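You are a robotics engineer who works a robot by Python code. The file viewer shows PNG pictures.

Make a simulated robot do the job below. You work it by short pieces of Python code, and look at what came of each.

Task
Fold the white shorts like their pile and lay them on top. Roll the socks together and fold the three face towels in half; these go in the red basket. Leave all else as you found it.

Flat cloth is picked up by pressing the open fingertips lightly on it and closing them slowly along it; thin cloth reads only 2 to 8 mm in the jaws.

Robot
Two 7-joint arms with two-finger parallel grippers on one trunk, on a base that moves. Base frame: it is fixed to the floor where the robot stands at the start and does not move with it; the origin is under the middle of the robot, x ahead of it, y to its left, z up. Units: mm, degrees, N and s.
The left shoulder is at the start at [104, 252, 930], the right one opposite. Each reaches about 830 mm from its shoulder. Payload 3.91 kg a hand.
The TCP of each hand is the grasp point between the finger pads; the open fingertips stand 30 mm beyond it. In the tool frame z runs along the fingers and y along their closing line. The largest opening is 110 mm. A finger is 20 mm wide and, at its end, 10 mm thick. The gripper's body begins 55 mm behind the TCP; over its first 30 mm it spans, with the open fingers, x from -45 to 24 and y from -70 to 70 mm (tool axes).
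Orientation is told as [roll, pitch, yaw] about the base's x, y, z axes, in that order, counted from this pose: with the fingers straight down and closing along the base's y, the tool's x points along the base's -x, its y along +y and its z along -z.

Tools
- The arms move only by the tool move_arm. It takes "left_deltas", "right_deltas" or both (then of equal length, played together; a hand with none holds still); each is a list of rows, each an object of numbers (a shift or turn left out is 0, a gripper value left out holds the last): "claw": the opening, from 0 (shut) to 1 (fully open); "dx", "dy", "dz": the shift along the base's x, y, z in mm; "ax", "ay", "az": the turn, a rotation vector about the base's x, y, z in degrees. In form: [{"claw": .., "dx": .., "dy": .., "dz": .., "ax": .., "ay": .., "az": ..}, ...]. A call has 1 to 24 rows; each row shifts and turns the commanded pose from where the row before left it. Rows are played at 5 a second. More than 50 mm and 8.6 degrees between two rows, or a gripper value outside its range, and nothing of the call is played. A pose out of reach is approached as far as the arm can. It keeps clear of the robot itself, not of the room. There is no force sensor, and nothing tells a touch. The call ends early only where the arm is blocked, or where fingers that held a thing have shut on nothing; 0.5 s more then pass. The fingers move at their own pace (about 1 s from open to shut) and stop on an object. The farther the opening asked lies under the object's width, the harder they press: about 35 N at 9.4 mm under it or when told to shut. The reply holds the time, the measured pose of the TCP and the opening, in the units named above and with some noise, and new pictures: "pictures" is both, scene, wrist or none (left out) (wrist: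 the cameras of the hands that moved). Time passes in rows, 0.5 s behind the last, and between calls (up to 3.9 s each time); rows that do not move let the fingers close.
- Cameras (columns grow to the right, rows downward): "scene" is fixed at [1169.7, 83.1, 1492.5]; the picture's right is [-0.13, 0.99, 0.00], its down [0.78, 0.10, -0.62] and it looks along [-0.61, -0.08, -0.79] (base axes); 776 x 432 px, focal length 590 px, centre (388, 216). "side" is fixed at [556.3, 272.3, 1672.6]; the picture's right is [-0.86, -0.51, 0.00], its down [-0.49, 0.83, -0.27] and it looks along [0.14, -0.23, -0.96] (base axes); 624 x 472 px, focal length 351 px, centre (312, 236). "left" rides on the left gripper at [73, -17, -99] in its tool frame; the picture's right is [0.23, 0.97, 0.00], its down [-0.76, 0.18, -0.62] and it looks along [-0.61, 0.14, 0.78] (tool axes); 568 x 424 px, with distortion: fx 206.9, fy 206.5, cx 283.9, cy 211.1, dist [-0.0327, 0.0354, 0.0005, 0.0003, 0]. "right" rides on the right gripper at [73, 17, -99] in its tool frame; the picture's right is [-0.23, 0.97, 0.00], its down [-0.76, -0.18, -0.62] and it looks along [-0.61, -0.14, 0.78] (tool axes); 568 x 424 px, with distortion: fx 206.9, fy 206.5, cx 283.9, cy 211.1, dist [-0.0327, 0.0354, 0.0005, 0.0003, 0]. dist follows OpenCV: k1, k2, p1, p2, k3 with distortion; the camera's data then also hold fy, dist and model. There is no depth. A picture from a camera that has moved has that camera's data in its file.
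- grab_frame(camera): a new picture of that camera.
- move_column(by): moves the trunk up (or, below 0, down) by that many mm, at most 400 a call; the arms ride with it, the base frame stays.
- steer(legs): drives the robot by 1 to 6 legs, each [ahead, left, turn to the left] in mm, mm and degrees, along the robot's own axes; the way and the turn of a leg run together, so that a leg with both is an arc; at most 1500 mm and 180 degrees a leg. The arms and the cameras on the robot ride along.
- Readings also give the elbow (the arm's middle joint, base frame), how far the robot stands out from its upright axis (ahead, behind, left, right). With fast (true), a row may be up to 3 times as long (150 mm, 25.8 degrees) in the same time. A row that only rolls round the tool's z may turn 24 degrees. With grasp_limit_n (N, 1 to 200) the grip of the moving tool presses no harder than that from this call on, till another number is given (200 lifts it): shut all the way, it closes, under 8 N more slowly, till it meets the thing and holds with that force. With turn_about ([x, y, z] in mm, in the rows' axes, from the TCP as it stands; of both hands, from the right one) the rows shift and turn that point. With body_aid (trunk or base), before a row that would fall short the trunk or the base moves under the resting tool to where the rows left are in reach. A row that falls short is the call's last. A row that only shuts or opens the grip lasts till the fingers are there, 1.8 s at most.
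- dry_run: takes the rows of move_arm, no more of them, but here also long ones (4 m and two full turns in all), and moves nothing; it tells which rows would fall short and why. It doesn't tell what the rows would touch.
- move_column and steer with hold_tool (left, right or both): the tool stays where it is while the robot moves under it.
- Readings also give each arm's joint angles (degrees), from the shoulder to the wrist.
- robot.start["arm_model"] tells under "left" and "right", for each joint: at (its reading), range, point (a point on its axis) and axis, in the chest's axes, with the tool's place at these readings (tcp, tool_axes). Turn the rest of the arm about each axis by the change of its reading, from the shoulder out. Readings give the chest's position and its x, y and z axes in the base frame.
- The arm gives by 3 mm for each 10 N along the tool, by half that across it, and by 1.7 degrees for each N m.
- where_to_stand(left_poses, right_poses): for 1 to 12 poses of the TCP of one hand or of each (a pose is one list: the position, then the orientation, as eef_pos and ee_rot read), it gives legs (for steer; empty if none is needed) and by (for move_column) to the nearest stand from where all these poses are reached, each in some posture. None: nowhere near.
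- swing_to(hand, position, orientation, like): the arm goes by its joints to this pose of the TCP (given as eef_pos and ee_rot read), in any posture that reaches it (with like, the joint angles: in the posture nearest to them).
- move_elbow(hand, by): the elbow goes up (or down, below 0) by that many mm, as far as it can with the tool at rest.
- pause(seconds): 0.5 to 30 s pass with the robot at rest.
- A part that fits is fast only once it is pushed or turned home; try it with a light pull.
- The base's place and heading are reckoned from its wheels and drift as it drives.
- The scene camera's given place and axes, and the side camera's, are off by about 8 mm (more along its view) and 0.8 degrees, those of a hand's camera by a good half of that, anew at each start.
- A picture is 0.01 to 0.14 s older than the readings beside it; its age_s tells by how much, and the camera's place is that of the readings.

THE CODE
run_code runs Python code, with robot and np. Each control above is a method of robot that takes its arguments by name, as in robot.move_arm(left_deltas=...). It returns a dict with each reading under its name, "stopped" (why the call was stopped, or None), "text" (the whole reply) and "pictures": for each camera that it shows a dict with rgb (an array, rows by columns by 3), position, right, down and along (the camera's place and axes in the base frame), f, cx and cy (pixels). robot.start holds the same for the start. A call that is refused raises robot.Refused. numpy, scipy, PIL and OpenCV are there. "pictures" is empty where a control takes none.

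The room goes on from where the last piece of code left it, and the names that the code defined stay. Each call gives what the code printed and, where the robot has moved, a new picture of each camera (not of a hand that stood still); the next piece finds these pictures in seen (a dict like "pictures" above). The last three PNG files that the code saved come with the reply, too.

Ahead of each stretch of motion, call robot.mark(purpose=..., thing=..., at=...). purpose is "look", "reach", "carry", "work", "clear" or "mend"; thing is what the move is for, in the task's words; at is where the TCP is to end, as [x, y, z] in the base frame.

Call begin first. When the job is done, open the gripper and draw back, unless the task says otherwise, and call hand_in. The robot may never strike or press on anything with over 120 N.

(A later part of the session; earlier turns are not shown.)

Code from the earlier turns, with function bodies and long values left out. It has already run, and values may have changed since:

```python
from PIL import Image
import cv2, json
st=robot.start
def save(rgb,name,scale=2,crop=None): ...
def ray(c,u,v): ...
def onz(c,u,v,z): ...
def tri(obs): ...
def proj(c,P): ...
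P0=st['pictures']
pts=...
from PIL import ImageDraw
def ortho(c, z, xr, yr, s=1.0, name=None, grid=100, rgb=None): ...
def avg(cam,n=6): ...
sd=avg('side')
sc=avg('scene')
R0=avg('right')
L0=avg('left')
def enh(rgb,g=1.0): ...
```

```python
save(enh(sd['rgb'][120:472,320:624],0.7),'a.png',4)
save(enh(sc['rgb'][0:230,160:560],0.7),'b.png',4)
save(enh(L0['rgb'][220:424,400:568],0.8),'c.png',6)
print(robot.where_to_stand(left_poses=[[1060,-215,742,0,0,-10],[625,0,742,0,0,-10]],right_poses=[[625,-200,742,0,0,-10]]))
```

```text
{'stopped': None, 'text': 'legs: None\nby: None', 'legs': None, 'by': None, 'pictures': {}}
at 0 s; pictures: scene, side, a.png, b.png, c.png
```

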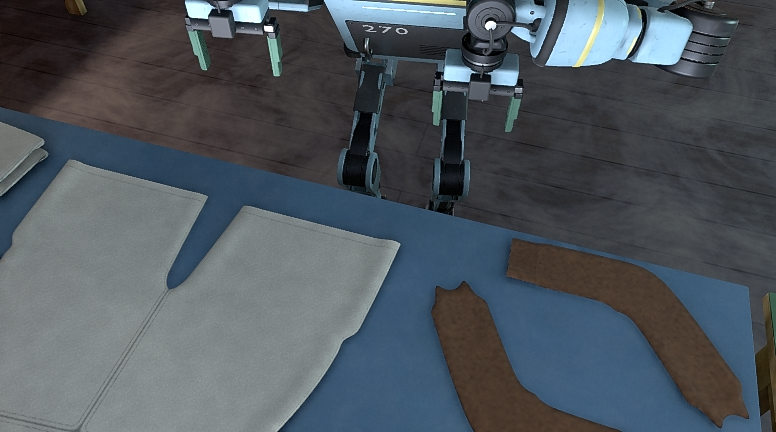

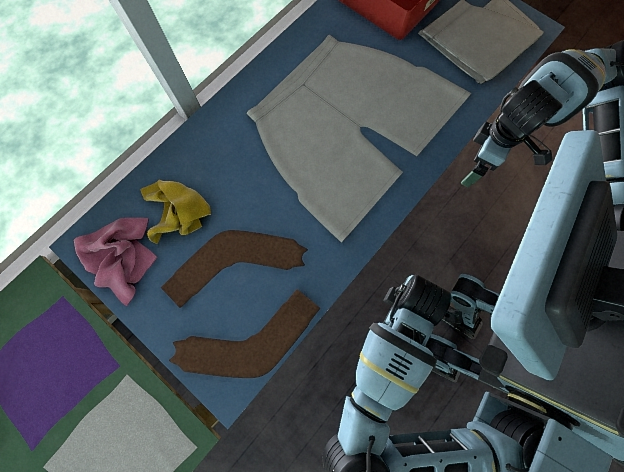

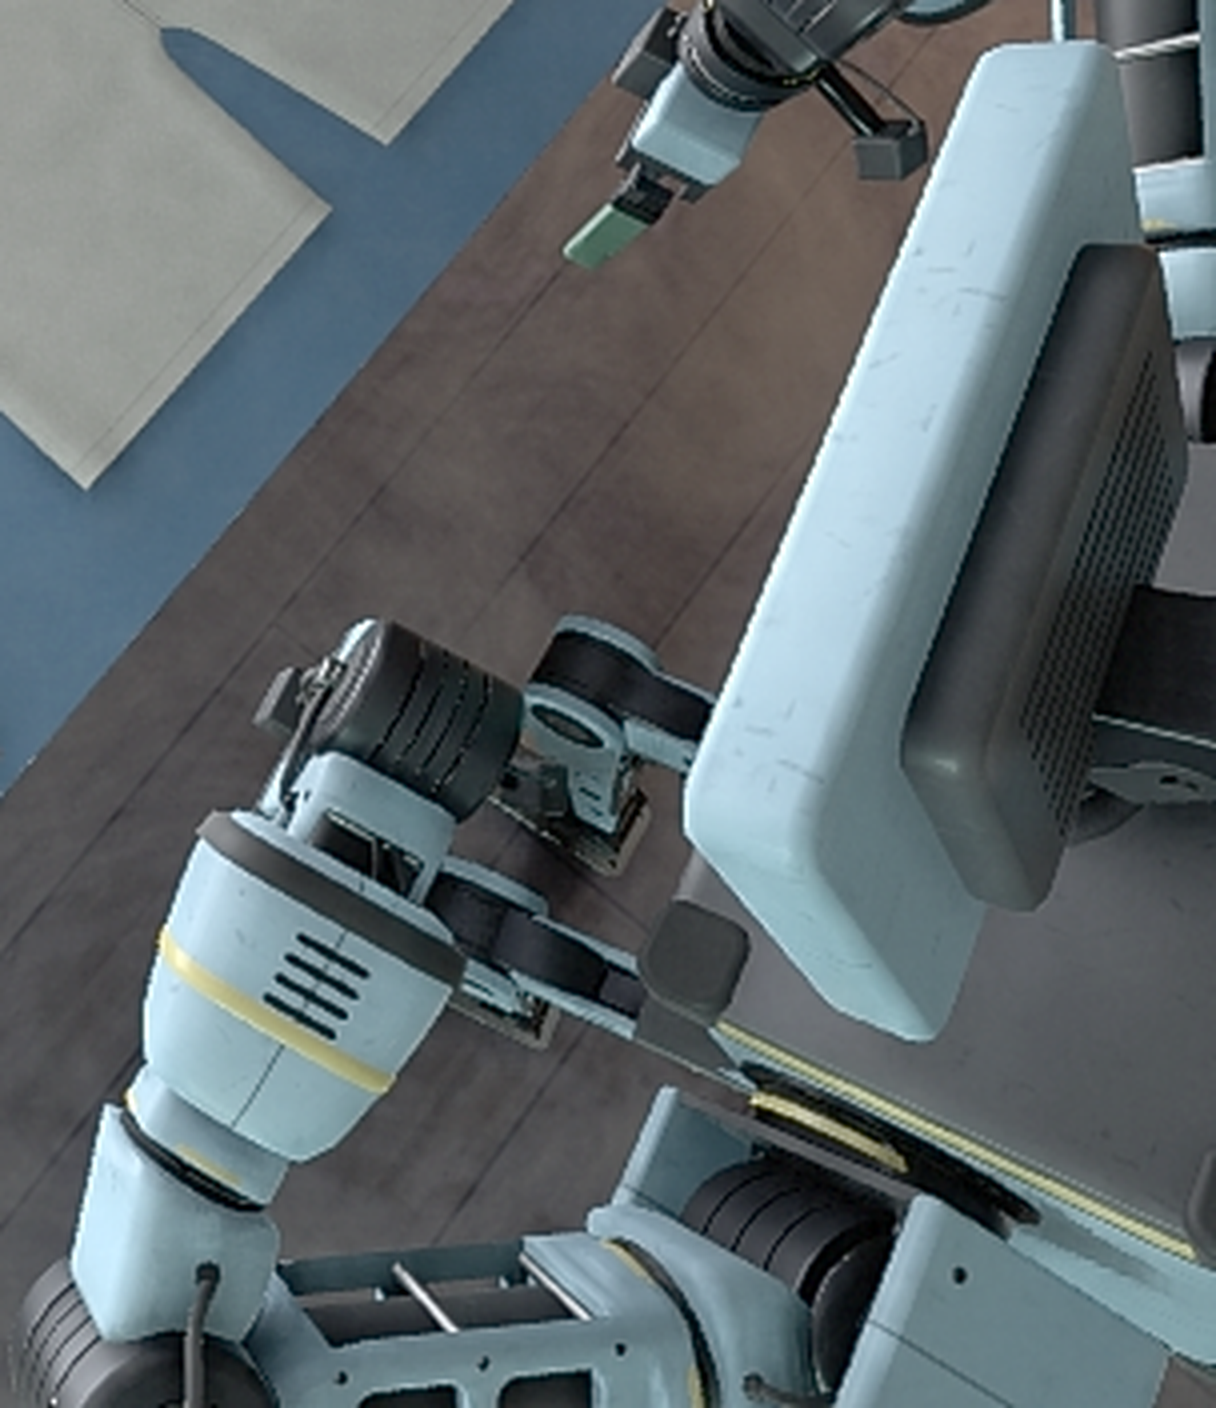

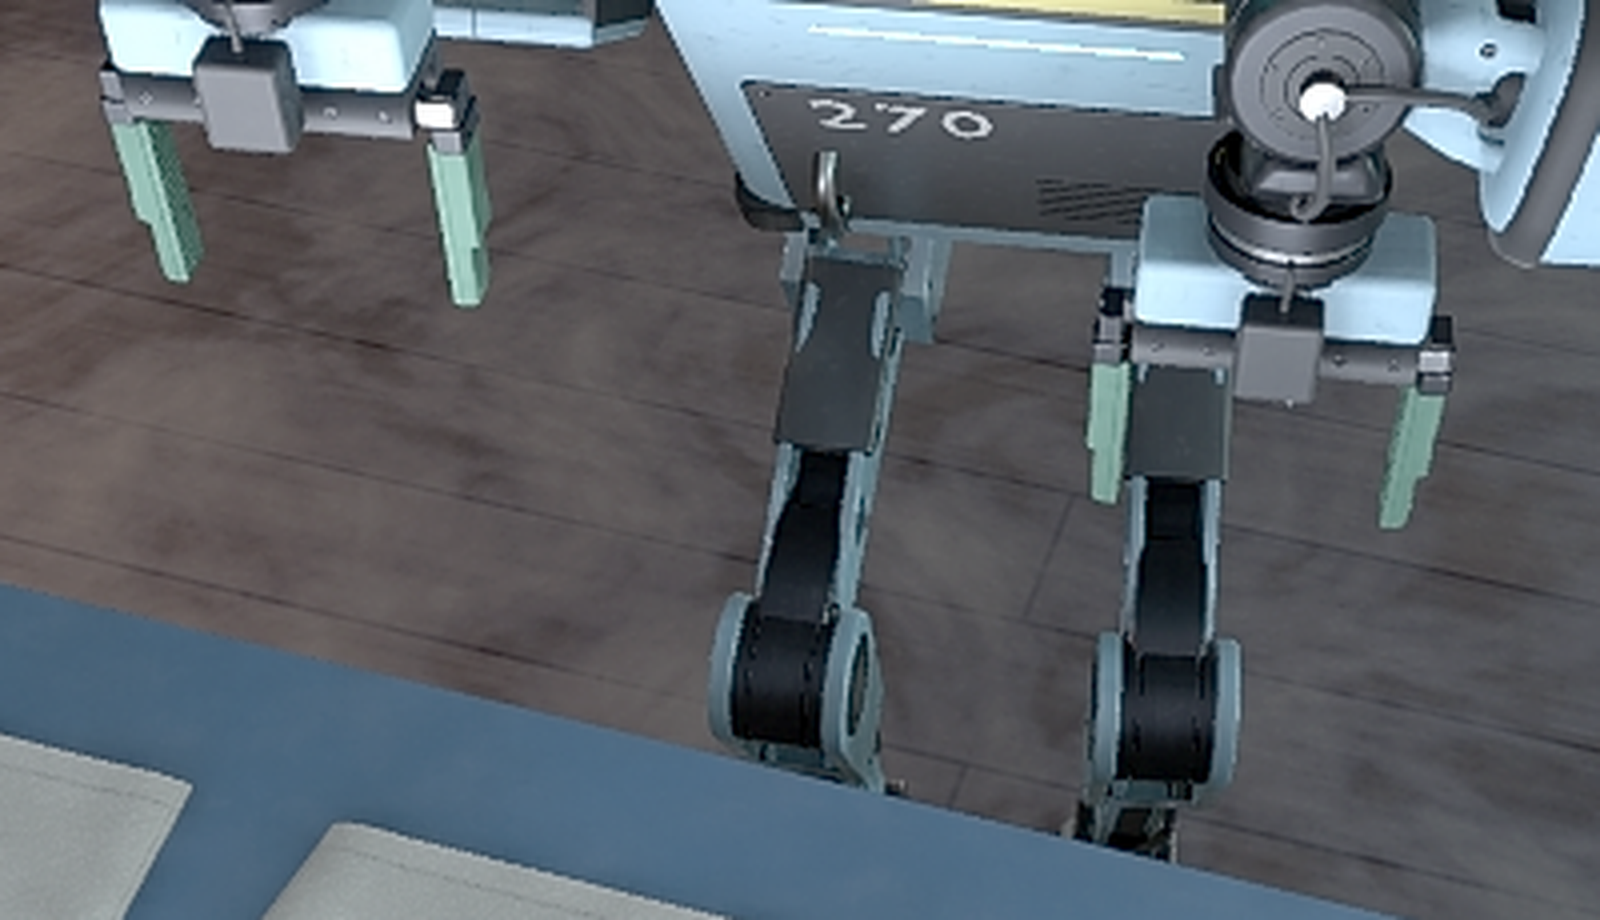

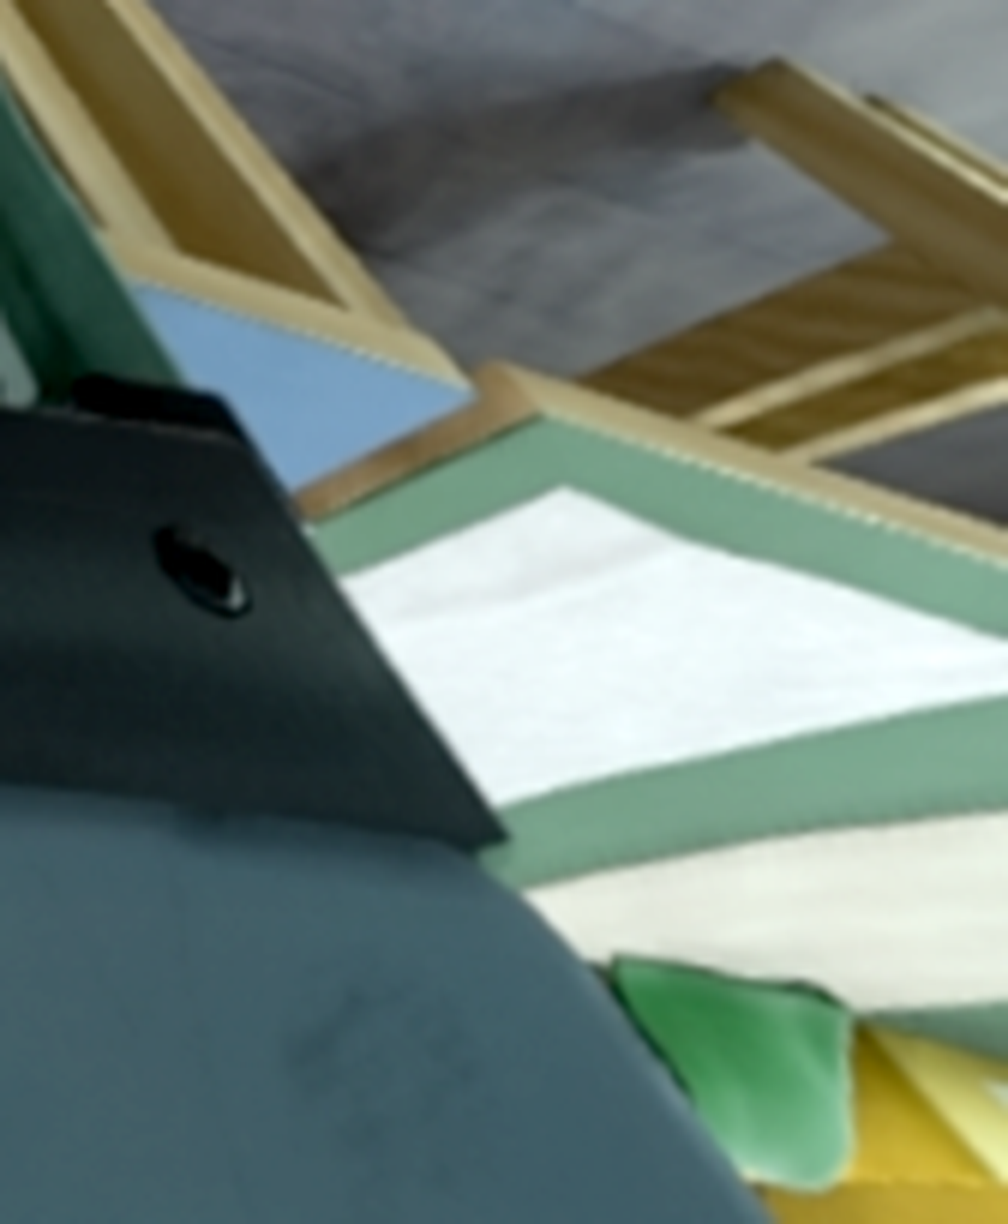

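```python
from scipy.spatial.transform import Rotation as Rot
from scipy.optimize import least_squares
R_DOWN=np.diag([-1.,1,-1])
def rpy2R(r): return Rot.from_euler('xyz',r,degrees=True).as_matrix()@R_DOWN
def R2rpy(R): return Rot.from_matrix(R@R_DOWN.T).as_euler('xyz',degrees=True)
def corr(c,p):
    # p: shift in camera axes (mm), rotvec in camera axes (deg)
    M=np.stack([c['right'],c['down'],c['along']],1)
    U,S,Vt=np.linalg.svd(M);M=U@Vt
    M2=M@Rot.from_rotvec(np.radians(p[3:6])).as_matrix()
    d=dict(c);d['position']=np.array(c['position'])+M@p[:3];d['right'],d['down'],d['along']=M2.T
    return d
def mark_pts(c,pts,name,scale=8,half=14):
    tiles=[]
    for (u,v) in pts:
        M=np.float32([[scale,0,(half-u)*scale],[0,scale,(half-v)*scale]])
        t=cv2.warpAffine(c['rgb'],M,(2*half*scale,2*half*scale),flags=cv2.INTER_CUBIC)
        t=enh(t).copy();cv2.drawMarker(t,(half*scale,half*scale),(255,0,0),cv2.MARKER_CROSS,14,1);tiles.append(t)
    while len(tiles)%7: tiles.append(np.zeros_like(tiles[0]))
    Image.fromarray(np.vstack([np.hstack(tiles[i:i+7]) for i in range(0,len(tiles),7)])).save(name)
f=lambda x,y,s,ox=0,oy=0:(ox+x/s-.5,oy+y/s-.5)
OBS={ # name: {cam:(u,v)}
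'hemL_out':{'sc':f(801,487,2),'sd':f(855,605,2.5),'R':f(1168,474,2.5),'L':f(487,604,2.5)},
'hemL_in':{'sc':f(491,411,2),'sd':f(1006,430,2.5),'R':f(763,487,2.5)},
'hemR_in':{'sc':f(416,392,2),'sd':f(1043,390,2.5),'R':f(668,490,2.5)},
'hemR_out':{'sc':f(140,320,2),'sd':f(1177,233,2.5),'R':f(290,510,2.5)},
'crotch':{'sc':f(340,577,2),'sd':f(901,318,2.5)},
'cuffA1':{'sc':f(1026,477,2),'sd':f(799,771,2.5),'L':f(779,608,2.5)},
'cuffA2':{'sc':f(1013,552,2),'sd':f(745,725,2.5),'L':f(735,680,2.5)},
'tcorner':{'sc':f(1497,574,2),'sd':f(570,1073,2.5),'L':f(1197,713,2.5)},
'toeB1':{'sc':f(928,562,2),'sd':f(761,664,2.5),'R':f(1313,503,2.5)},
'toeB2':{'sc':f(873,572,2),'sd':f(768,623,2.5)},
'toeA1':{'sc':f(1497,836,2),'sd':f(425,902,2.5)},
'toeA2':{'sc':f(1441,855,2),'sd':f(433,853,2.5)},
'seam':{'sc':f(160,857,2),'sd':f(762,212,2.5)},
'gcorner':{'sd':f(551,1097,2.5),'L':f(540,415,6,400,220)},
'wt1':{'sd':f(494,1118,2.5),'L':f(565,484,6,400,220)},
}
CAM={'sc':sc,'sd':sd,'R':R0,'L':L0}
for k in ['sc','sd']:
    mark_pts(CAM[k],[o[k] for o in OBS.values() if k in o],k+'.png')
t=[]
mark_pts(R0,[o['R'] for o in OBS.values() if 'R' in o],'R.png');mark_pts(L0,[o['L'] for o in OBS.values() if 'L' in o],'L.png')
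Image.fromarray(np.vstack([np.array(Image.open('R.png')),np.array(Image.open('L.png'))])).save('RL.png')
Image.open('sc.png').save('sc.png');Image.open('sd.png').save('sd.png')
```

```text
at 0 s; pictures: RL.png, sc.png, sd.png
```

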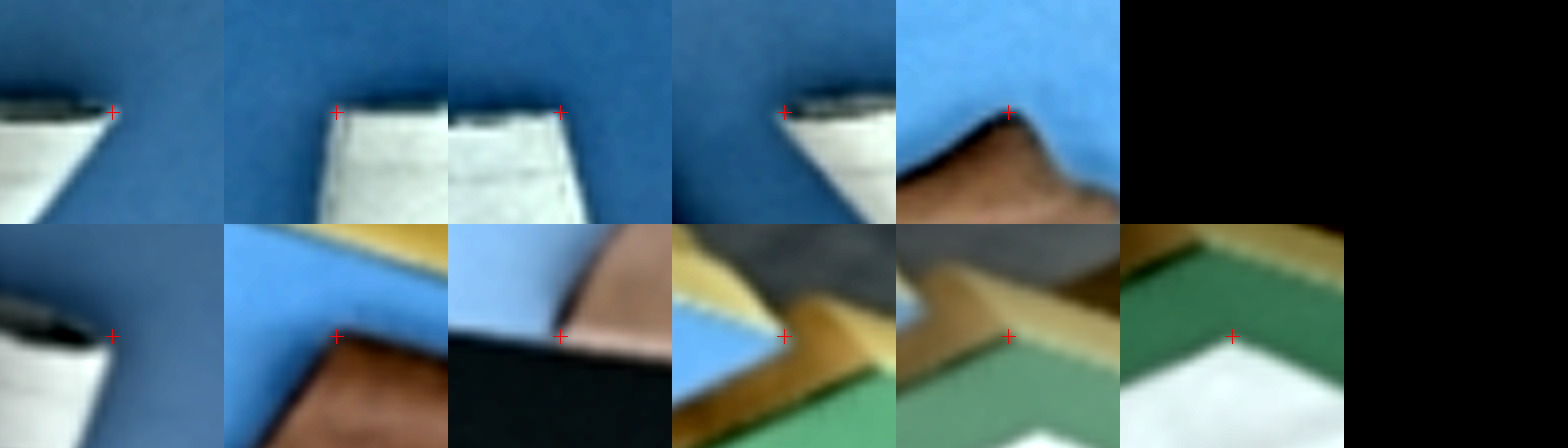

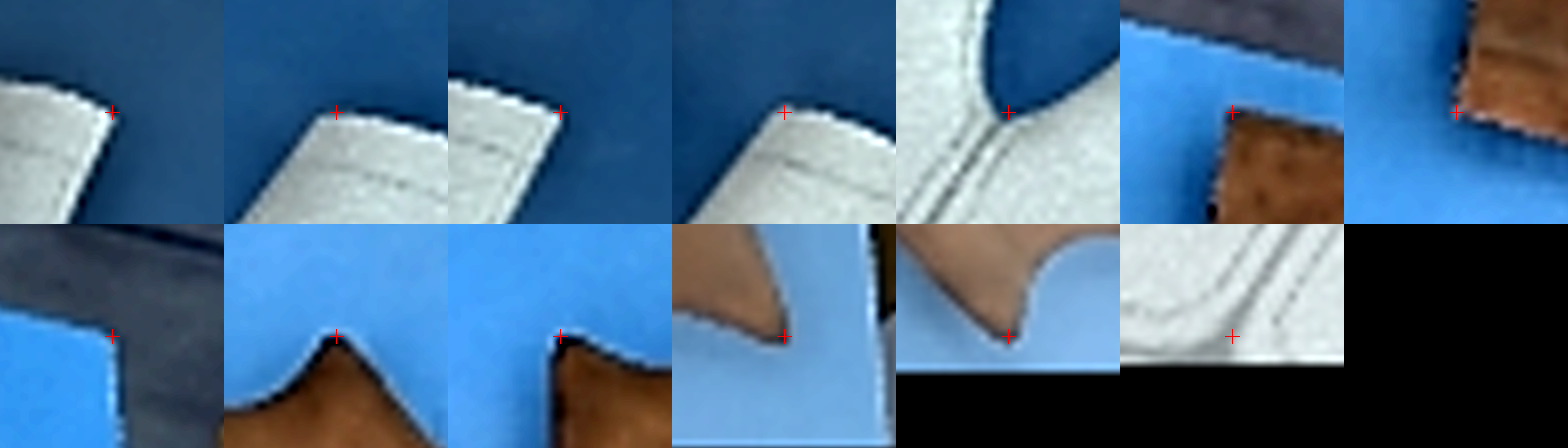

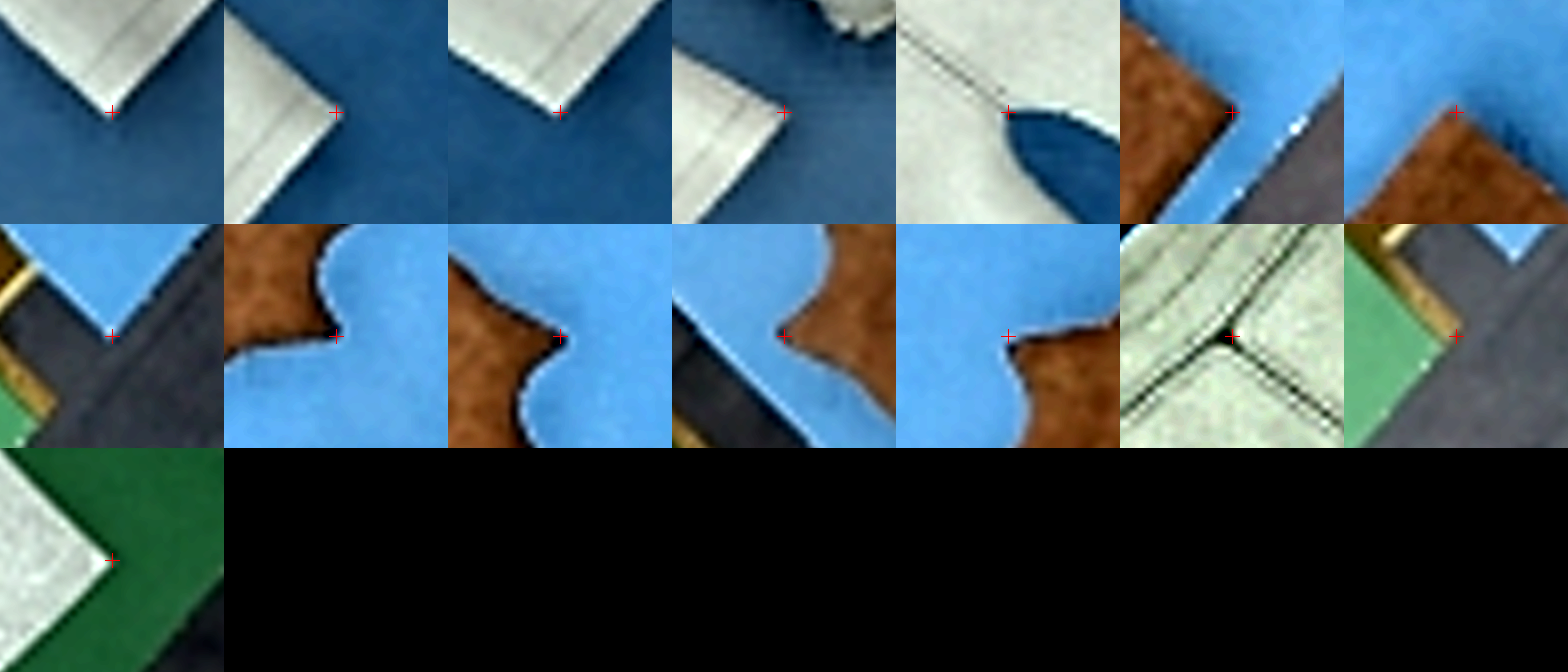

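```python
OBS['gcorner']['sd']=(OBS['gcorner']['sd'][0]-1.6,OBS['gcorner']['sd'][1]+1)
OBS['cuffA2'].pop('L')
OBS['seam']['sc']=(OBS['seam']['sc'][0]-0.7,OBS['seam']['sc'][1]+1.2)
def tipw(s,hand,side):
    R=rpy2R(s[hand+'_ee_rot']);return np.array(s[hand+'_eef_pos'])+R@np.array([0,side*(s[hand+'_width']/2+5),30])
KN=[('sc',tipw(st,'right',-1),f(178,278,4,160)),('sc',tipw(st,'right',1),f(467,300,4,160)),
    ('sc',tipw(st,'left',-1),f(1105,498,4,160)),('sc',tipw(st,'left',1),f(1392,523,4,160)),
    ('sd',tipw(st,'right',1),f(578,257,4,320,120))]
for c,P,uv in KN: print(c,proj(CAM[c],P).round(1),np.round(uv,1))
names=list(OBS);cn=['sc','sd','R','L']
p0=[tri([(CAM[c],*uv) for c,uv in OBS[n].items()])[0] for n in names]
hts={'hemL_out':(6,4),'hemL_in':(6,4),'hemR_in':(6,4),'hemR_out':(6,4),'crotch':(5,3),'cuffA1':(4,3),'cuffA2':(4,3),'tcorner':(0,1),'toeB1':(4,3),'toeB2':(4,3),'toeA1':(4,3),'toeA2':(4,3),'seam':(7,3)}
def res(x):
    r=[];C={c:corr(CAM[c],x[6*i:6*i+6]) for i,c in enumerate(cn)}
    for i,c in enumerate(cn):
        s=1 if c in('sc','sd') else .6
        r+=list(x[6*i:6*i+3]/(np.array([5,5,10])*s))+list(x[6*i+3:6*i+6]/(0.55*s))
    zt=x[24];P=x[25:].reshape(-1,3)
    for n,p in zip(names,P):
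        for c,uv in OBS[n].items(): r+=list((proj(C[c],p)-uv)/0.7)
        if n in hts: r.append((p[2]-zt-hts[n][0])/hts[n][1])
    for c,Pk,uv in KN: r+=list((proj(C[c],Pk)-uv)/(2.2 if c=='sc' else 1.6))
    return np.array(r)
sol=least_squares(res,np.r_[np.zeros(24),712,np.ravel(p0)])
x=sol.x;print(sol.cost,x[:24].reshape(4,6).round(2),x[24]);print('sd z',np.sqrt(np.linalg.inv(sol.jac.T@sol.jac)[24,24]))
for n,p in zip(names,x[25:].reshape(-1,3)): print(n,p.round(0))
CC={'scene':x[0:6],'side':x[6:12],'right':x[12:18],'left':x[18:24]}
PT=dict(zip(names,x[25:].reshape(-1,3)))
sdc=corr(sd,CC['side']);scc=corr(sc,CC['scene']);Rc=corr(R0,CC['right']);Lc=corr(L0,CC['left'])
ZT=x[24]
a=onz(sdc,*f(1412,68,2.5),ZT);b=PT['tcorner'];c_=onz(sdc,*f(123,618,2.5),ZT);print(a,b,c_,np.degrees(np.arctan2(*(b-a)[:2])),np.degrees(np.arctan2((c_-b)[1],(c_-b)[0])))
print('knee',tri([(scc,357.5,168),(sdc,465,283)]))
for nm,c,uv in [('legR',Rc,f(345,275,2.5)),('legL',Rc,f(1175,220,2.5)),('legL',Lc,f(873,390,2.5)),('leg2',Lc,f(935,410,2.5)),('leg3',Lc,f(1312,585,2.5))]: print(nm,onz(c,*uv,0).round())
```

```text
sc [205.4  52.5] [204.  69.]
sc [277.6  58.3] [276.2  74.5]
sc [439.9 110.4] [435.8 124. ]
sc [511.8 116.4] [507.5 130.2]
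sd [464.8 190.2] [464.  183.8]
13.667866759285848 [[-1.66 -5.88 -9.92  0.87  0.3   0.11]
 [ 1.04  3.01 -0.64 -0.83  0.09  0.19]
 [ 2.69 -0.82 -0.9   0.05 -0.12 -0.23]
 [ 0.32  0.72 -5.65 -0.03 -0.13 -0.14]] 722.2059296755541
sd z 2.743988239112216
hemL_out [601.  34. 730.]
hemL_in [ 551. -242.  727.]
hemR_in [ 538. -311.  727.]
hemR_out [ 488. -586.  731.]
crotch [ 728. -310.  727.]
cuffA1 [565. 217. 727.]
cuffA2 [639. 206. 725.]
tcorner [611. 582. 722.]
toeB1 [657. 141. 726.]
toeB2 [673.  98. 727.]
toeA1 [827. 526. 725.]
toeA2 [847. 484. 728.]
seam [ 952. -351.  728.]
gcorner [618. 613. 722.]
wt1 [652. 652. 724.]
[ 323.44779059 -986.01067252  722.20592968] [611.49248524 582.03031739 722.17645392] [1294.061881    455.51516171  722.20592968] 10.40902501907255 -10.500681346002645
knee (array([ 175.526446  , -119.60803521,  451.33927028]), [7.706663691211981, 7.706663691211905])
legR [ 408. -942.    0.]
legL [666. 512.   0.]
legL [659. 521.   0.]
leg2 [670. 660.   0.]
leg3 [ 903. 1813.    0.]
at 0 s; pictures: none, as the robot has not moved
```

```python
TH=-10.45
RT=Rot.from_euler('z',TH,degrees=True).as_matrix()
def T2B(p): return np.asarray(p,float)@RT.T
def B2T(p): return np.asarray(p,float)@RT
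def orthoT(c,z,ur,vr,s=1.0,name=None,grid=50,e=False,pts=None):
    us=np.arange(ur[1],ur[0],-1/s);vs=np.arange(vr[1],vr[0],-1/s)
    U,V=np.meshgrid(us,vs,indexing='ij')
    P=T2B(np.stack([U,V,np.full_like(U,z)],-1))
    uv=proj(c,P).astype(np.float32)
    d=P-c['position'];bad=(d@c['along'])/np.linalg.norm(d,axis=-1)<0.4;uv[bad]=-1e4
    im=cv2.remap(c['rgb'],uv[...,0],uv[...,1],cv2.INTER_CUBIC)
    if e:
        m=im.sum(-1)>0;lo,hi=np.percentile(im[m],0.5),np.percentile(im[m],99.8);im=(np.clip((im-lo)/(hi-lo),0,1)*255).astype(np.uint8)
    I=Image.fromarray(im);d=ImageDraw.Draw(I,'RGBA')
    if grid:
        for x in range(int(np.ceil(ur[0]/grid)*grid),int(ur[1]),grid):
            r=(ur[1]-x)*s;d.line([(0,r),(I.width,r)],fill=(255,255,0,60));d.text((2,r),str(x),fill=(255,255,0,255))
        for y in range(int(np.ceil(vr[0]/grid)*grid),int(vr[1]),grid):
            cc=(vr[1]-y)*s;d.line([(cc,0),(cc,I.height)],fill=(255,255,0,60));d.text((cc+2,2),str(y),fill=(255,255,0,255))
    for p in (pts or []):
        r=(ur[1]-p[0])*s;cc=(vr[1]-p[1])*s;d.ellipse([cc-3,r-3,cc+3,r+3],outline=(255,0,0,255))
    if name:I.save(name)
    return I
orthoT(sdc,727,(450,1250),(-950,250),1.4,'a.png',e=True)
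orthoT(sdc,755,(450,950),(-950,-450),2,'b.png',e=True)
orthoT(Rc,755,(450,950),(-950,-450),2,'c.png',e=True)
for nm,o in {'pile top near-left':[(scc,*f(352,332,8,0,100)),(sdc,*f(697,638,8,400,0)),(Rc,*f(432,218,6,0,170))],'pile low near-left':[(scc,*f(386,428,8,0,100)),(sdc,*f(645,668,8,400,0)),(Rc,*f(552,222,6,0,170))]}.items():
    p,e=tri(o);print(nm,B2T(p).round(),np.round(e,1))
```

```text
pile top near-left [ 574. -542.  751.] [0.7 0.6 0.6]
pile low near-left [ 586. -531.  736.] [1.2 2.7 2.5]
at 0 s; pictures: a.png, b.png, c.png
```

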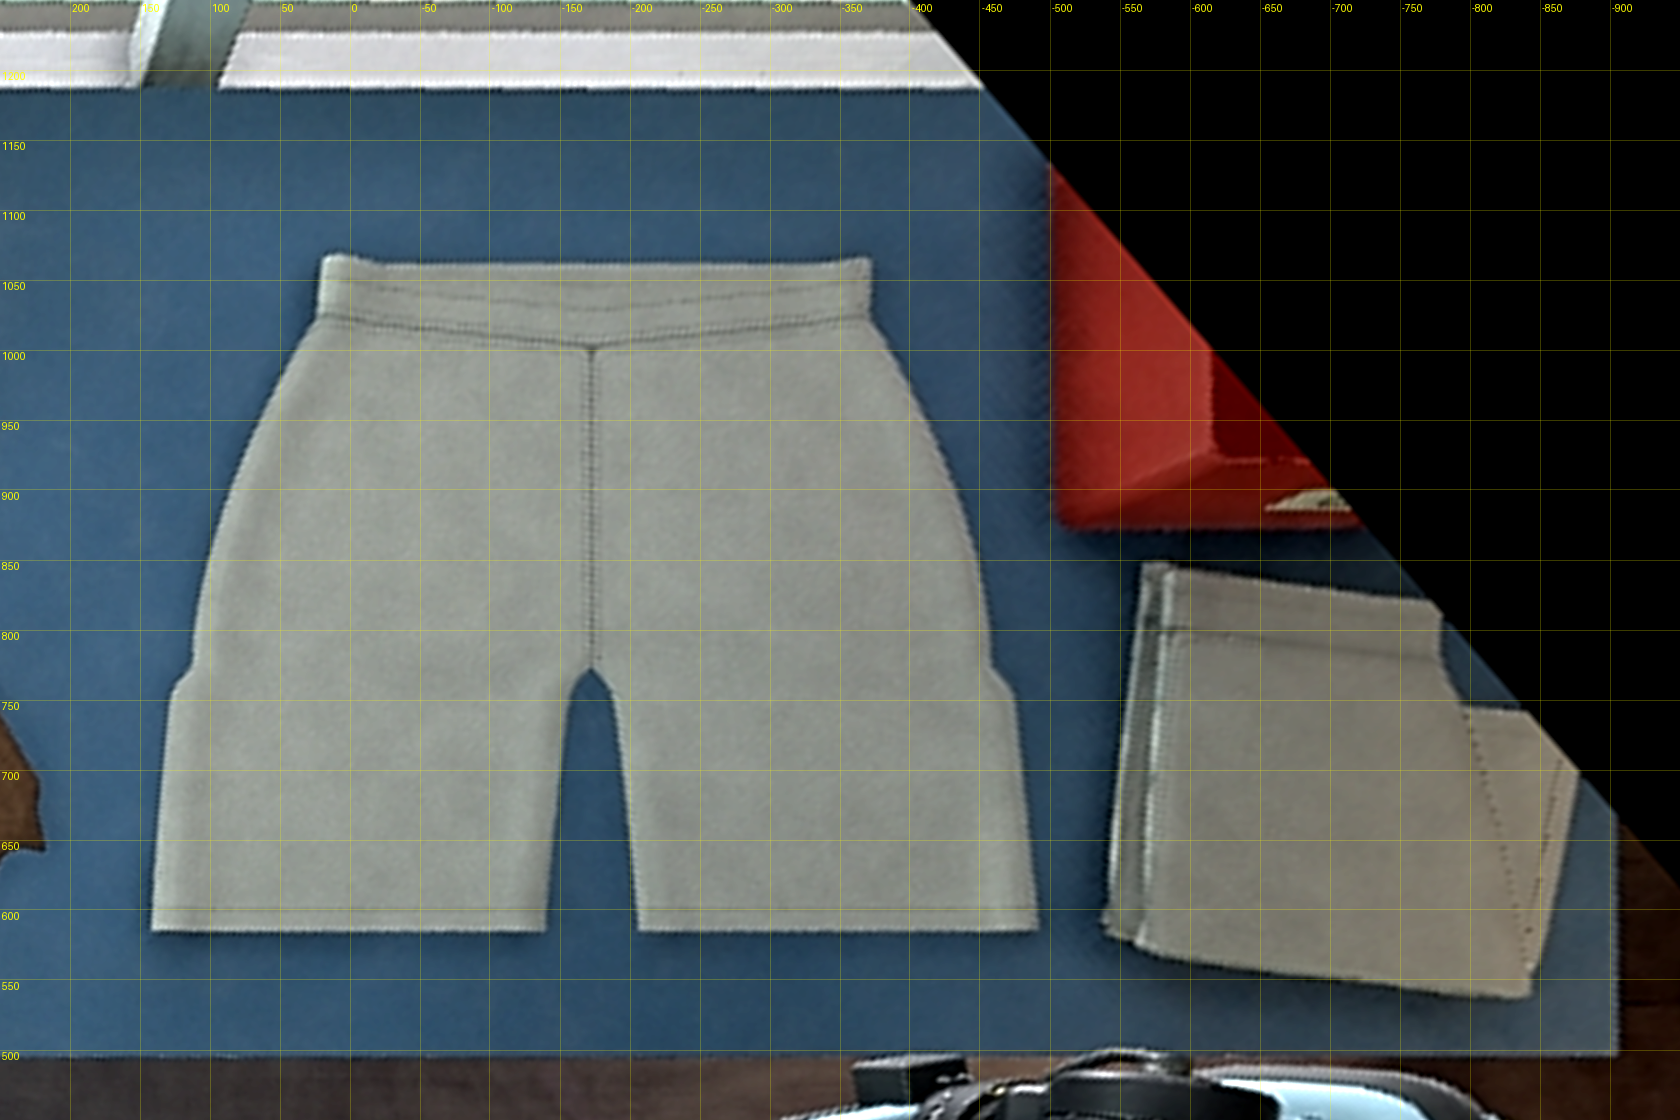

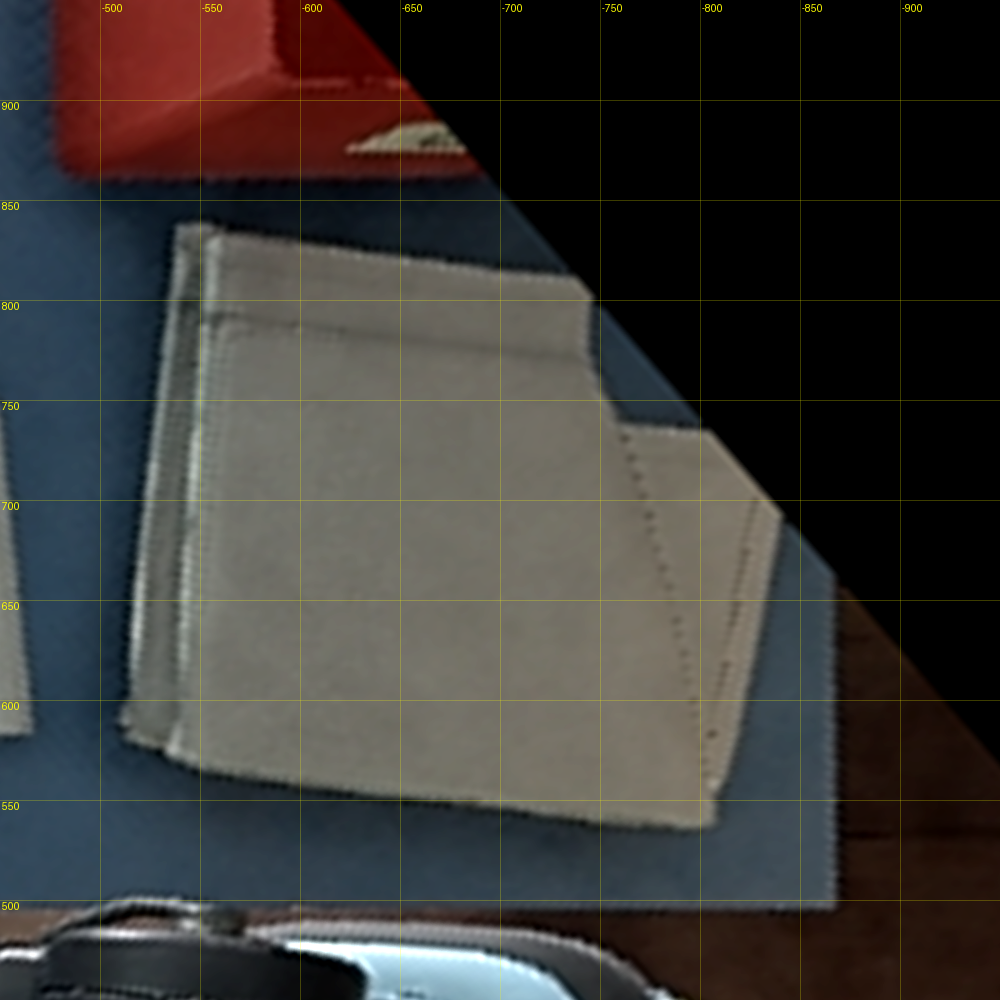

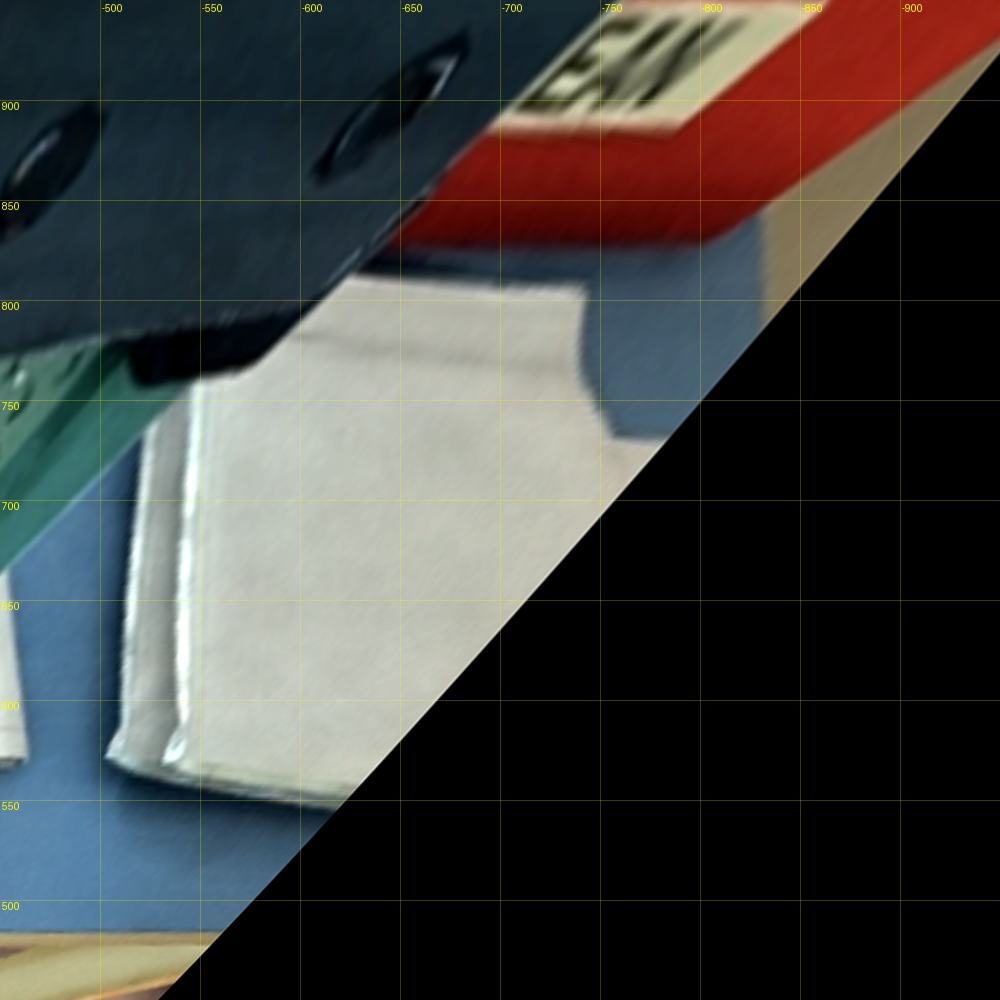

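```python
from scipy.spatial.transform import Slerp
S=dict(st)   # last readings
def upd(r):
    for k,v in r.items():
        if k not in('pictures','text'): S[k]=v
    return r
def Rz(a): return Rot.from_euler('z',a,degrees=True).as_matrix()
def Rx(a): return Rot.from_euler('x',a,degrees=True).as_matrix()
def Ry(a): return Rot.from_euler('y',a,degrees=True).as_matrix()
def ori(yaw=0,tilt=0,roll=0):
    # yaw about z; tilt about the closing line (+: fingers point to the side away from the camera); roll about the hand's forward axis
    return Rz(yaw)@Rx(roll)@Ry(-tilt)@R_DOWN
def cur(h): return np.array(S[h+'_eef_pos'],float),rpy2R(S[h+'_ee_rot'])
def tcp_from_tip(tip,R):
    # tip: lowest edge of the fingertips' middle
    low=abs(R[2,0])*10
    return np.array(tip,float)-30*R[:,2]+np.array([0,0,low])
def row(p0,R0,p1,R1,claw=None):
    d=p1-p0;a=np.degrees(Rot.from_matrix(R1@R0.T).as_rotvec())
    r=dict(dx=float(d[0]),dy=float(d[1]),dz=float(d[2]),ax=float(a[0]),ay=float(a[1]),az=float(a[2]))
    if claw is not None:r['claw']=float(np.clip(claw,0,1))
    return r
def dry(L=None,Rr=None,stand=None):
    # L,Rr: lists of (tip in table axes, R in table axes); stand=(u,v,phi) emulates a stand
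    kw={}
    x,y,hd=S['robot x, y, heading']
    for h,W in(('left',L),('right',Rr)):
        if not W: continue
        p,R=cur(h);rows=[]
        for w in W:
            q=tcp_from_tip(w[0],w[1]);Q=w[1]
            if stand is None: q=T2B(q);Q=RT@Q
            else:
                M=Rz(hd-stand[2]);q=M@(q-np.array([stand[0],stand[1],0]))+np.array([x,y,0]);Q=M@Q
            rows.append(row(p,R,q,Q));p,R=q,Q
        kw[h+'_deltas']=rows
    return robot.dry_run(**kw)['text']
for stand in [(270,20,0),(280,90,-10),(290,150,-15),(300,200,-20)]:
    L=[((1035,0,850),ori(-15,35)),((1035,0,725),ori(-15,35)),((1035,-30,800),ori(-15,35))]
    Rr=[((625,120,850),ori(0,0)),((625,120,725),ori(0,0)),((625,-20,850),ori(0,0))]
    print(stand,dry(L,Rr,stand))
```

```text
(270, 20, 0) every row is in reach
(280, 90, -10) right hand would fall short: row 1, 2, 3 (row 1: the arm would meet the robot's body; short by 7.0 mm and 0.0 degrees; another posture of the arm reaches the last pose; with body_aid the robot looks for a place from which the rows are in reach)
(290, 150, -15) right hand would fall short: row 1, 2, 3 (row 1: the arm would meet the robot's body; short by 12.0 mm and 1.0 degrees; another posture of the arm reaches the last pose; with body_aid the robot looks for a place from which the rows are in reach)
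(300, 200, -20) right hand would fall short: row 1, 2, 3 (row 1: the arm would meet the robot's body; short by 5.0 mm and 0.0 degrees; another posture of the arm reaches the last pose; with body_aid the robot looks for a place from which the rows are in reach)
at 0 s; pictures: scene, side
```

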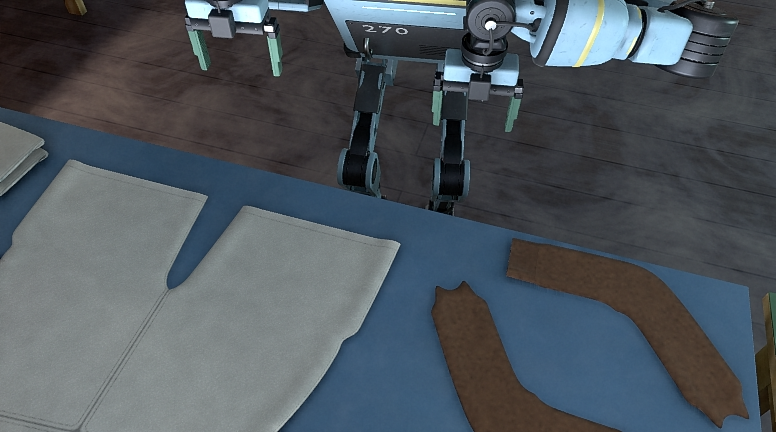

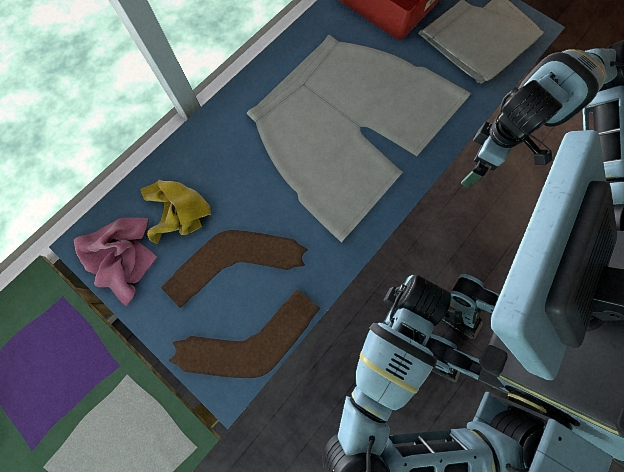

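```python
def short(t): return t[:260].replace('\n',' | ')
for stand in [(270,20,0),(260,0,0),(270,-40,0),(270,-100,0),(260,20,-5)]:
  for yaw,tilt in[(0,30),(-15,30)]:
    L=[((1035,0,800),ori(yaw,tilt)),((1035,0,725),ori(yaw,tilt)),((1035,-20,790),ori(yaw,tilt)),((1035,-40,790),ori(yaw,tilt)),((1035,-80,740),ori(yaw,tilt)),((1035,-140,740),ori(yaw,tilt))]
    Rr=[((625,120,800),ori(0,0)),((625,120,725),ori(0,0)),((625,20,830),ori(0,0)),((625,-50,830),ori(0,0)),((625,-200,740),ori(0,0)),((625,-260,740),ori(0,0))]
    print(stand,yaw,tilt,short(dry(L,Rr,stand)))
```

```text
(270, 20, 0) 0 30 left hand would fall short: row 4, 5, 6 (row 4: the arm would meet the robot's body; short by 18.0 mm and 0.0 degrees; no clear posture reaches the last pose from here; it does with the base 71.0 mm ahead and -71.0 to the left; with body_aid the robot looks fo
(270, 20, 0) -15 30 left hand would fall short: row 5, 6 (row 5: the arm would meet the robot's body; short by 47.0 mm and 0.0 degrees; no clear posture reaches the last pose from here; it does with the base 71.0 mm ahead and -71.0 to the left; with body_aid the robot looks for a
(260, 0, 0) 0 30 left hand would fall short: row 4, 5, 6 (row 4: the arm would meet the robot's body; short by 10.0 mm and 0.0 degrees; no clear posture reaches the last pose from here; it does with the base 71.0 mm ahead and -71.0 to the left; with body_aid the robot looks fo
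(260, 0, 0) -15 30 left hand would fall short: row 5, 6 (row 5: the arm would meet the robot's body; short by 31.0 mm and 0.0 degrees; no clear posture reaches the last pose from here; it does with the base 100.0 mm ahead and 0.0 to the left; with body_aid the robot looks for a 
(270, -40, 0) 0 30 left hand would fall short: row 6 (row 6: the arm would meet the robot's body; short by 49.0 mm and 0.0 degrees; no clear posture reaches the last pose from here; it does with the base 100.0 mm ahead and 0.0 to the left; it does with the tool turned by [-18.0,
(270, -40, 0) -15 30 left hand would fall short: row 6 (row 6: the arm would meet the robot's body; short by 24.0 mm and 0.0 degrees; no clear posture reaches the last pose from here; it does with the base 100.0 mm ahead and 0.0 to the left; it does with the tool turned by [-8.0, 
(270, -100, 0) 0 30 right hand would fall short: row 1, 2, 3 (row 1: the arm would meet the robot's body; short by 83.0 mm and 0.0 degrees; another posture of the arm reaches the last pose; with body_aid the robot looks for a place from which the rows are in reach)
(270, -100, 0) -15 30 right hand would fall short: row 1, 2, 3 (row 1: the arm would meet the robot's body; short by 83.0 mm and 0.0 degrees; another posture of the arm reaches the last pose; with body_aid the robot looks for a place from which the rows are in reach)
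(260, 20, -5) 0 30 left hand would fall short: row 5, 6 (row 5: the arm would meet the robot's body; short by 16.0 mm and 0.0 degrees; no clear posture reaches the last pose from here; it does with the base 100.0 mm ahead and 0.0 to the left; with body_aid the robot looks for a 
(260, 20, -5) -15 30 left hand would fall short: row 6 (row 6: the arm would meet the robot's body; short by 45.0 mm and 0.0 degrees; no clear posture reaches the last pose from here; it does with the base 100.0 mm ahead and 0.0 to the left; it does with the tool turned by [-5.0,
at 0 s; pictures: scene, side
```

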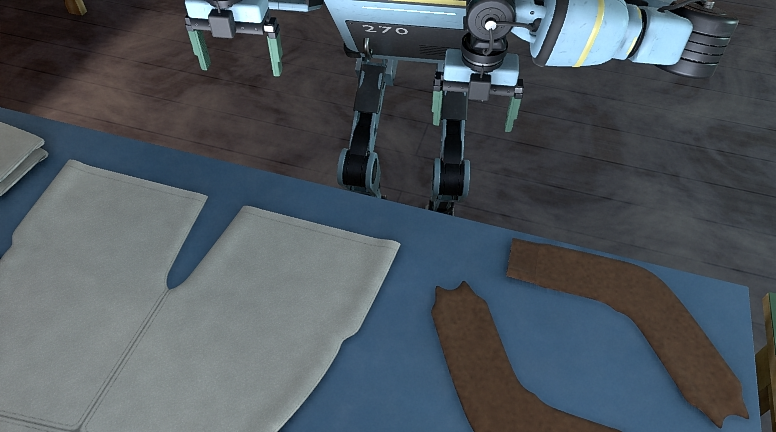

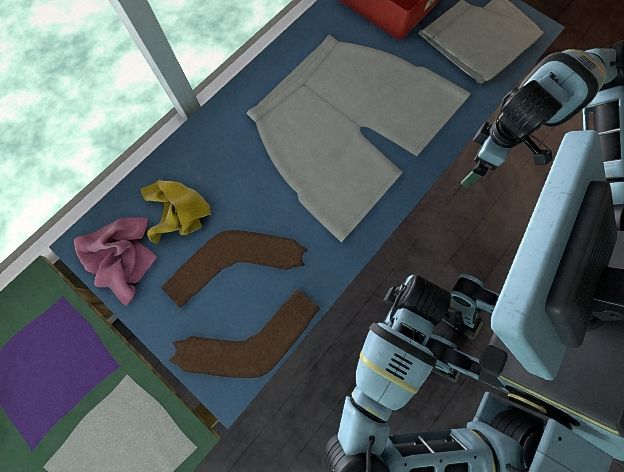

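```python
for stand in [(270,20,0),(270,-20,0),(290,0,0)]:
  for yaw,tilt,ry in[(-65,35,-90),(-65,35,90),(-55,35,-90)]:
    L=[((1031,5,790),ori(yaw,tilt)),((1031,5,725),ori(yaw,tilt)),((1010,-20,790),ori(yaw,tilt))]
    Rr=[((620,125,800),ori(ry,0)),((620,125,725),ori(ry,0)),((640,20,830),ori(ry,0)),((640,-30,830),ori(ry,0))]
    L.append(L[-1])
    print(stand,yaw,tilt,ry,short(dry(L,Rr,stand)))
print()
for stand in [(270,-320,0),(270,-400,0),(290,-450,0)]:
  for yaw,tilt in[(-65,35),(-65,10),(-50,20),(-30,30)]:
    L=[((1010,-320,790),ori(-65,35)),((1010,-340,745),ori(yaw,tilt))]
    Rr=[((640,-330,830),ori(-90,0)),((640,-460,750),ori(-90,-55))]
    print(stand,yaw,tilt,short(dry(L,Rr,stand)))
```

```text
(270, 20, 0) -65 35 -90 right hand would fall short: row 1, 2, 3, 4 (row 1: joint 1, 7 at its end (1 is at the shoulder); short by 53.0 mm and 13.0 degrees; another posture of the arm reaches the last pose; with body_aid the robot looks for a place from which the rows are in reach)
(270, 20, 0) -65 35 90 every row is in reach
(270, 20, 0) -55 35 -90 right hand would fall short: row 1, 2, 3, 4 (row 1: joint 1, 7 at its end (1 is at the shoulder); short by 53.0 mm and 13.0 degrees; another posture of the arm reaches the last pose; with body_aid the robot looks for a place from which the rows are in reach)
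(270, -20, 0) -65 35 -90 right hand would fall short: row 1, 2, 3, 4 (row 1: joint 1, 7 at its end (1 is at the shoulder); short by 55.0 mm and 12.0 degrees; another posture of the arm reaches the last pose; with body_aid the robot looks for a place from which the rows are in reach)
(270, -20, 0) -65 35 90 right hand would fall short: row 1, 2 (row 1: the arm would meet the robot's body; short by 14.0 mm and 3.0 degrees; another posture of the arm reaches the last pose; with body_aid the robot looks for a place from which the rows are in reach)
(270, -20, 0) -55 35 -90 right hand would fall short: row 1, 2, 3, 4 (row 1: joint 1, 7 at its end (1 is at the shoulder); short by 55.0 mm and 12.0 degrees; another posture of the arm reaches the last pose; with body_aid the robot looks for a place from which the rows are in reach)
(290, 0, 0) -65 35 -90 right hand would fall short: row 1, 2, 3, 4 (row 1: joint 1, 7 at its end (1 is at the shoulder); short by 69.0 mm and 15.0 degrees; another posture of the arm reaches the last pose; with body_aid the robot looks for a place from which the rows are in reach)
(290, 0, 0) -65 35 90 every row is in reach
(290, 0, 0) -55 35 -90 right hand would fall short: row 1, 2, 3, 4 (row 1: joint 1, 7 at its end (1 is at the shoulder); short by 69.0 mm and 15.0 degrees; another posture of the arm reaches the last pose; with body_aid the robot looks for a place from which the rows are in reach)

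(270, -320, 0) -65 35 right hand would fall short: row 1, 2 (row 1: joint 1, 7 at its end (1 is at the shoulder); short by 24.0 mm and 9.0 degrees; another posture of the arm reaches the last pose; with body_aid the robot looks for a place from which the rows are in reach)
(270, -320, 0) -65 10 left hand would fall short: row 2 (row 2: the arm is stretched; short by 17.0 mm and 8.0 degrees; no clear posture reaches the last pose from here; it does with the base 100.0 mm ahead and 0.0 to the left; it does with the tool turned by [-10.0, -28.0, 4.0] de
(270, -320, 0) -50 20 right hand would fall short: row 1, 2 (row 1: joint 1, 7 at its end (1 is at the shoulder); short by 24.0 mm and 9.0 degrees; another posture of the arm reaches the last pose; with body_aid the robot looks for a place from which the rows are in reach)
(270, -320, 0) -30 30 right hand would fall short: row 1, 2 (row 1: joint 1, 7 at its end (1 is at the shoulder); short by 24.0 mm and 9.0 degrees; another posture of the arm reaches the last pose; with body_aid the robot looks for a place from which the rows are in reach)
(270, -400, 0) -65 35 right hand would fall short: row 1, 2 (row 1: joint 1, 7 at its end (1 is at the shoulder); short by 36.0 mm and 10.0 degrees; another posture of the arm reaches the last pose; with body_aid the robot looks for a place from which the rows are in reach)
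(270, -400, 0) -65 10 right hand would fall short: row 1, 2 (row 1: joint 1, 7 at its end (1 is at the shoulder); short by 36.0 mm and 10.0 degrees; another posture of the arm reaches the last pose; with body_aid the robot looks for a place from which the rows are in reach)
(270, -400, 0) -50 20 right hand would fall short: row 1, 2 (row 1: joint 1, 7 at its end (1 is at the shoulder); short by 36.0 mm and 10.0 degrees; another posture of the arm reaches the last pose; with body_aid the robot looks for a place from which the rows are in reach)
(270, -400, 0) -30 30 right hand would fall short: row 1, 2 (row 1: joint 1, 7 at its end (1 is at the shoulder); short by 36.0 mm and 10.0 degrees; another posture of the arm reaches the last pose; with body_aid the robot looks for a place from which the rows are in reach)
(290, -450, 0) -65 35 right hand would fall short: row 1, 2 (row 1: joint 1, 7 at its end (1 is at the shoulder); short by 53.0 mm and 12.0 degrees; another posture of the arm reaches the last pose; with body_aid the robot looks for a place from which the rows are in reach)
(290, -450, 0) -65 10 right hand would fall short: row 1, 2 (row 1: joint 1, 7 at its end (1 is at the shoulder); short by 53.0 mm and 12.0 degrees; another posture of the arm reaches the last pose; with body_aid the robot looks for a place from which the rows are in reach)
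(290, -450, 0) -50 20 right hand would fall short: row 1, 2 (row 1: joint 1, 7 at its end (1 is at the shoulder); short by 53.0 mm and 12.0 degrees; another posture of the arm reaches the last pose; with body_aid the robot looks for a place from which the rows are in reach)
(290, -450, 0) -30 30 right hand would fall short: row 1, 2 (row 1: joint 1, 7 at its end (1 is at the shoulder); short by 53.0 mm and 12.0 degrees; another posture of the arm reaches the last pose; with body_aid the robot looks for a place from which the rows are in reach)
at 0 s; pictures: scene, side
```

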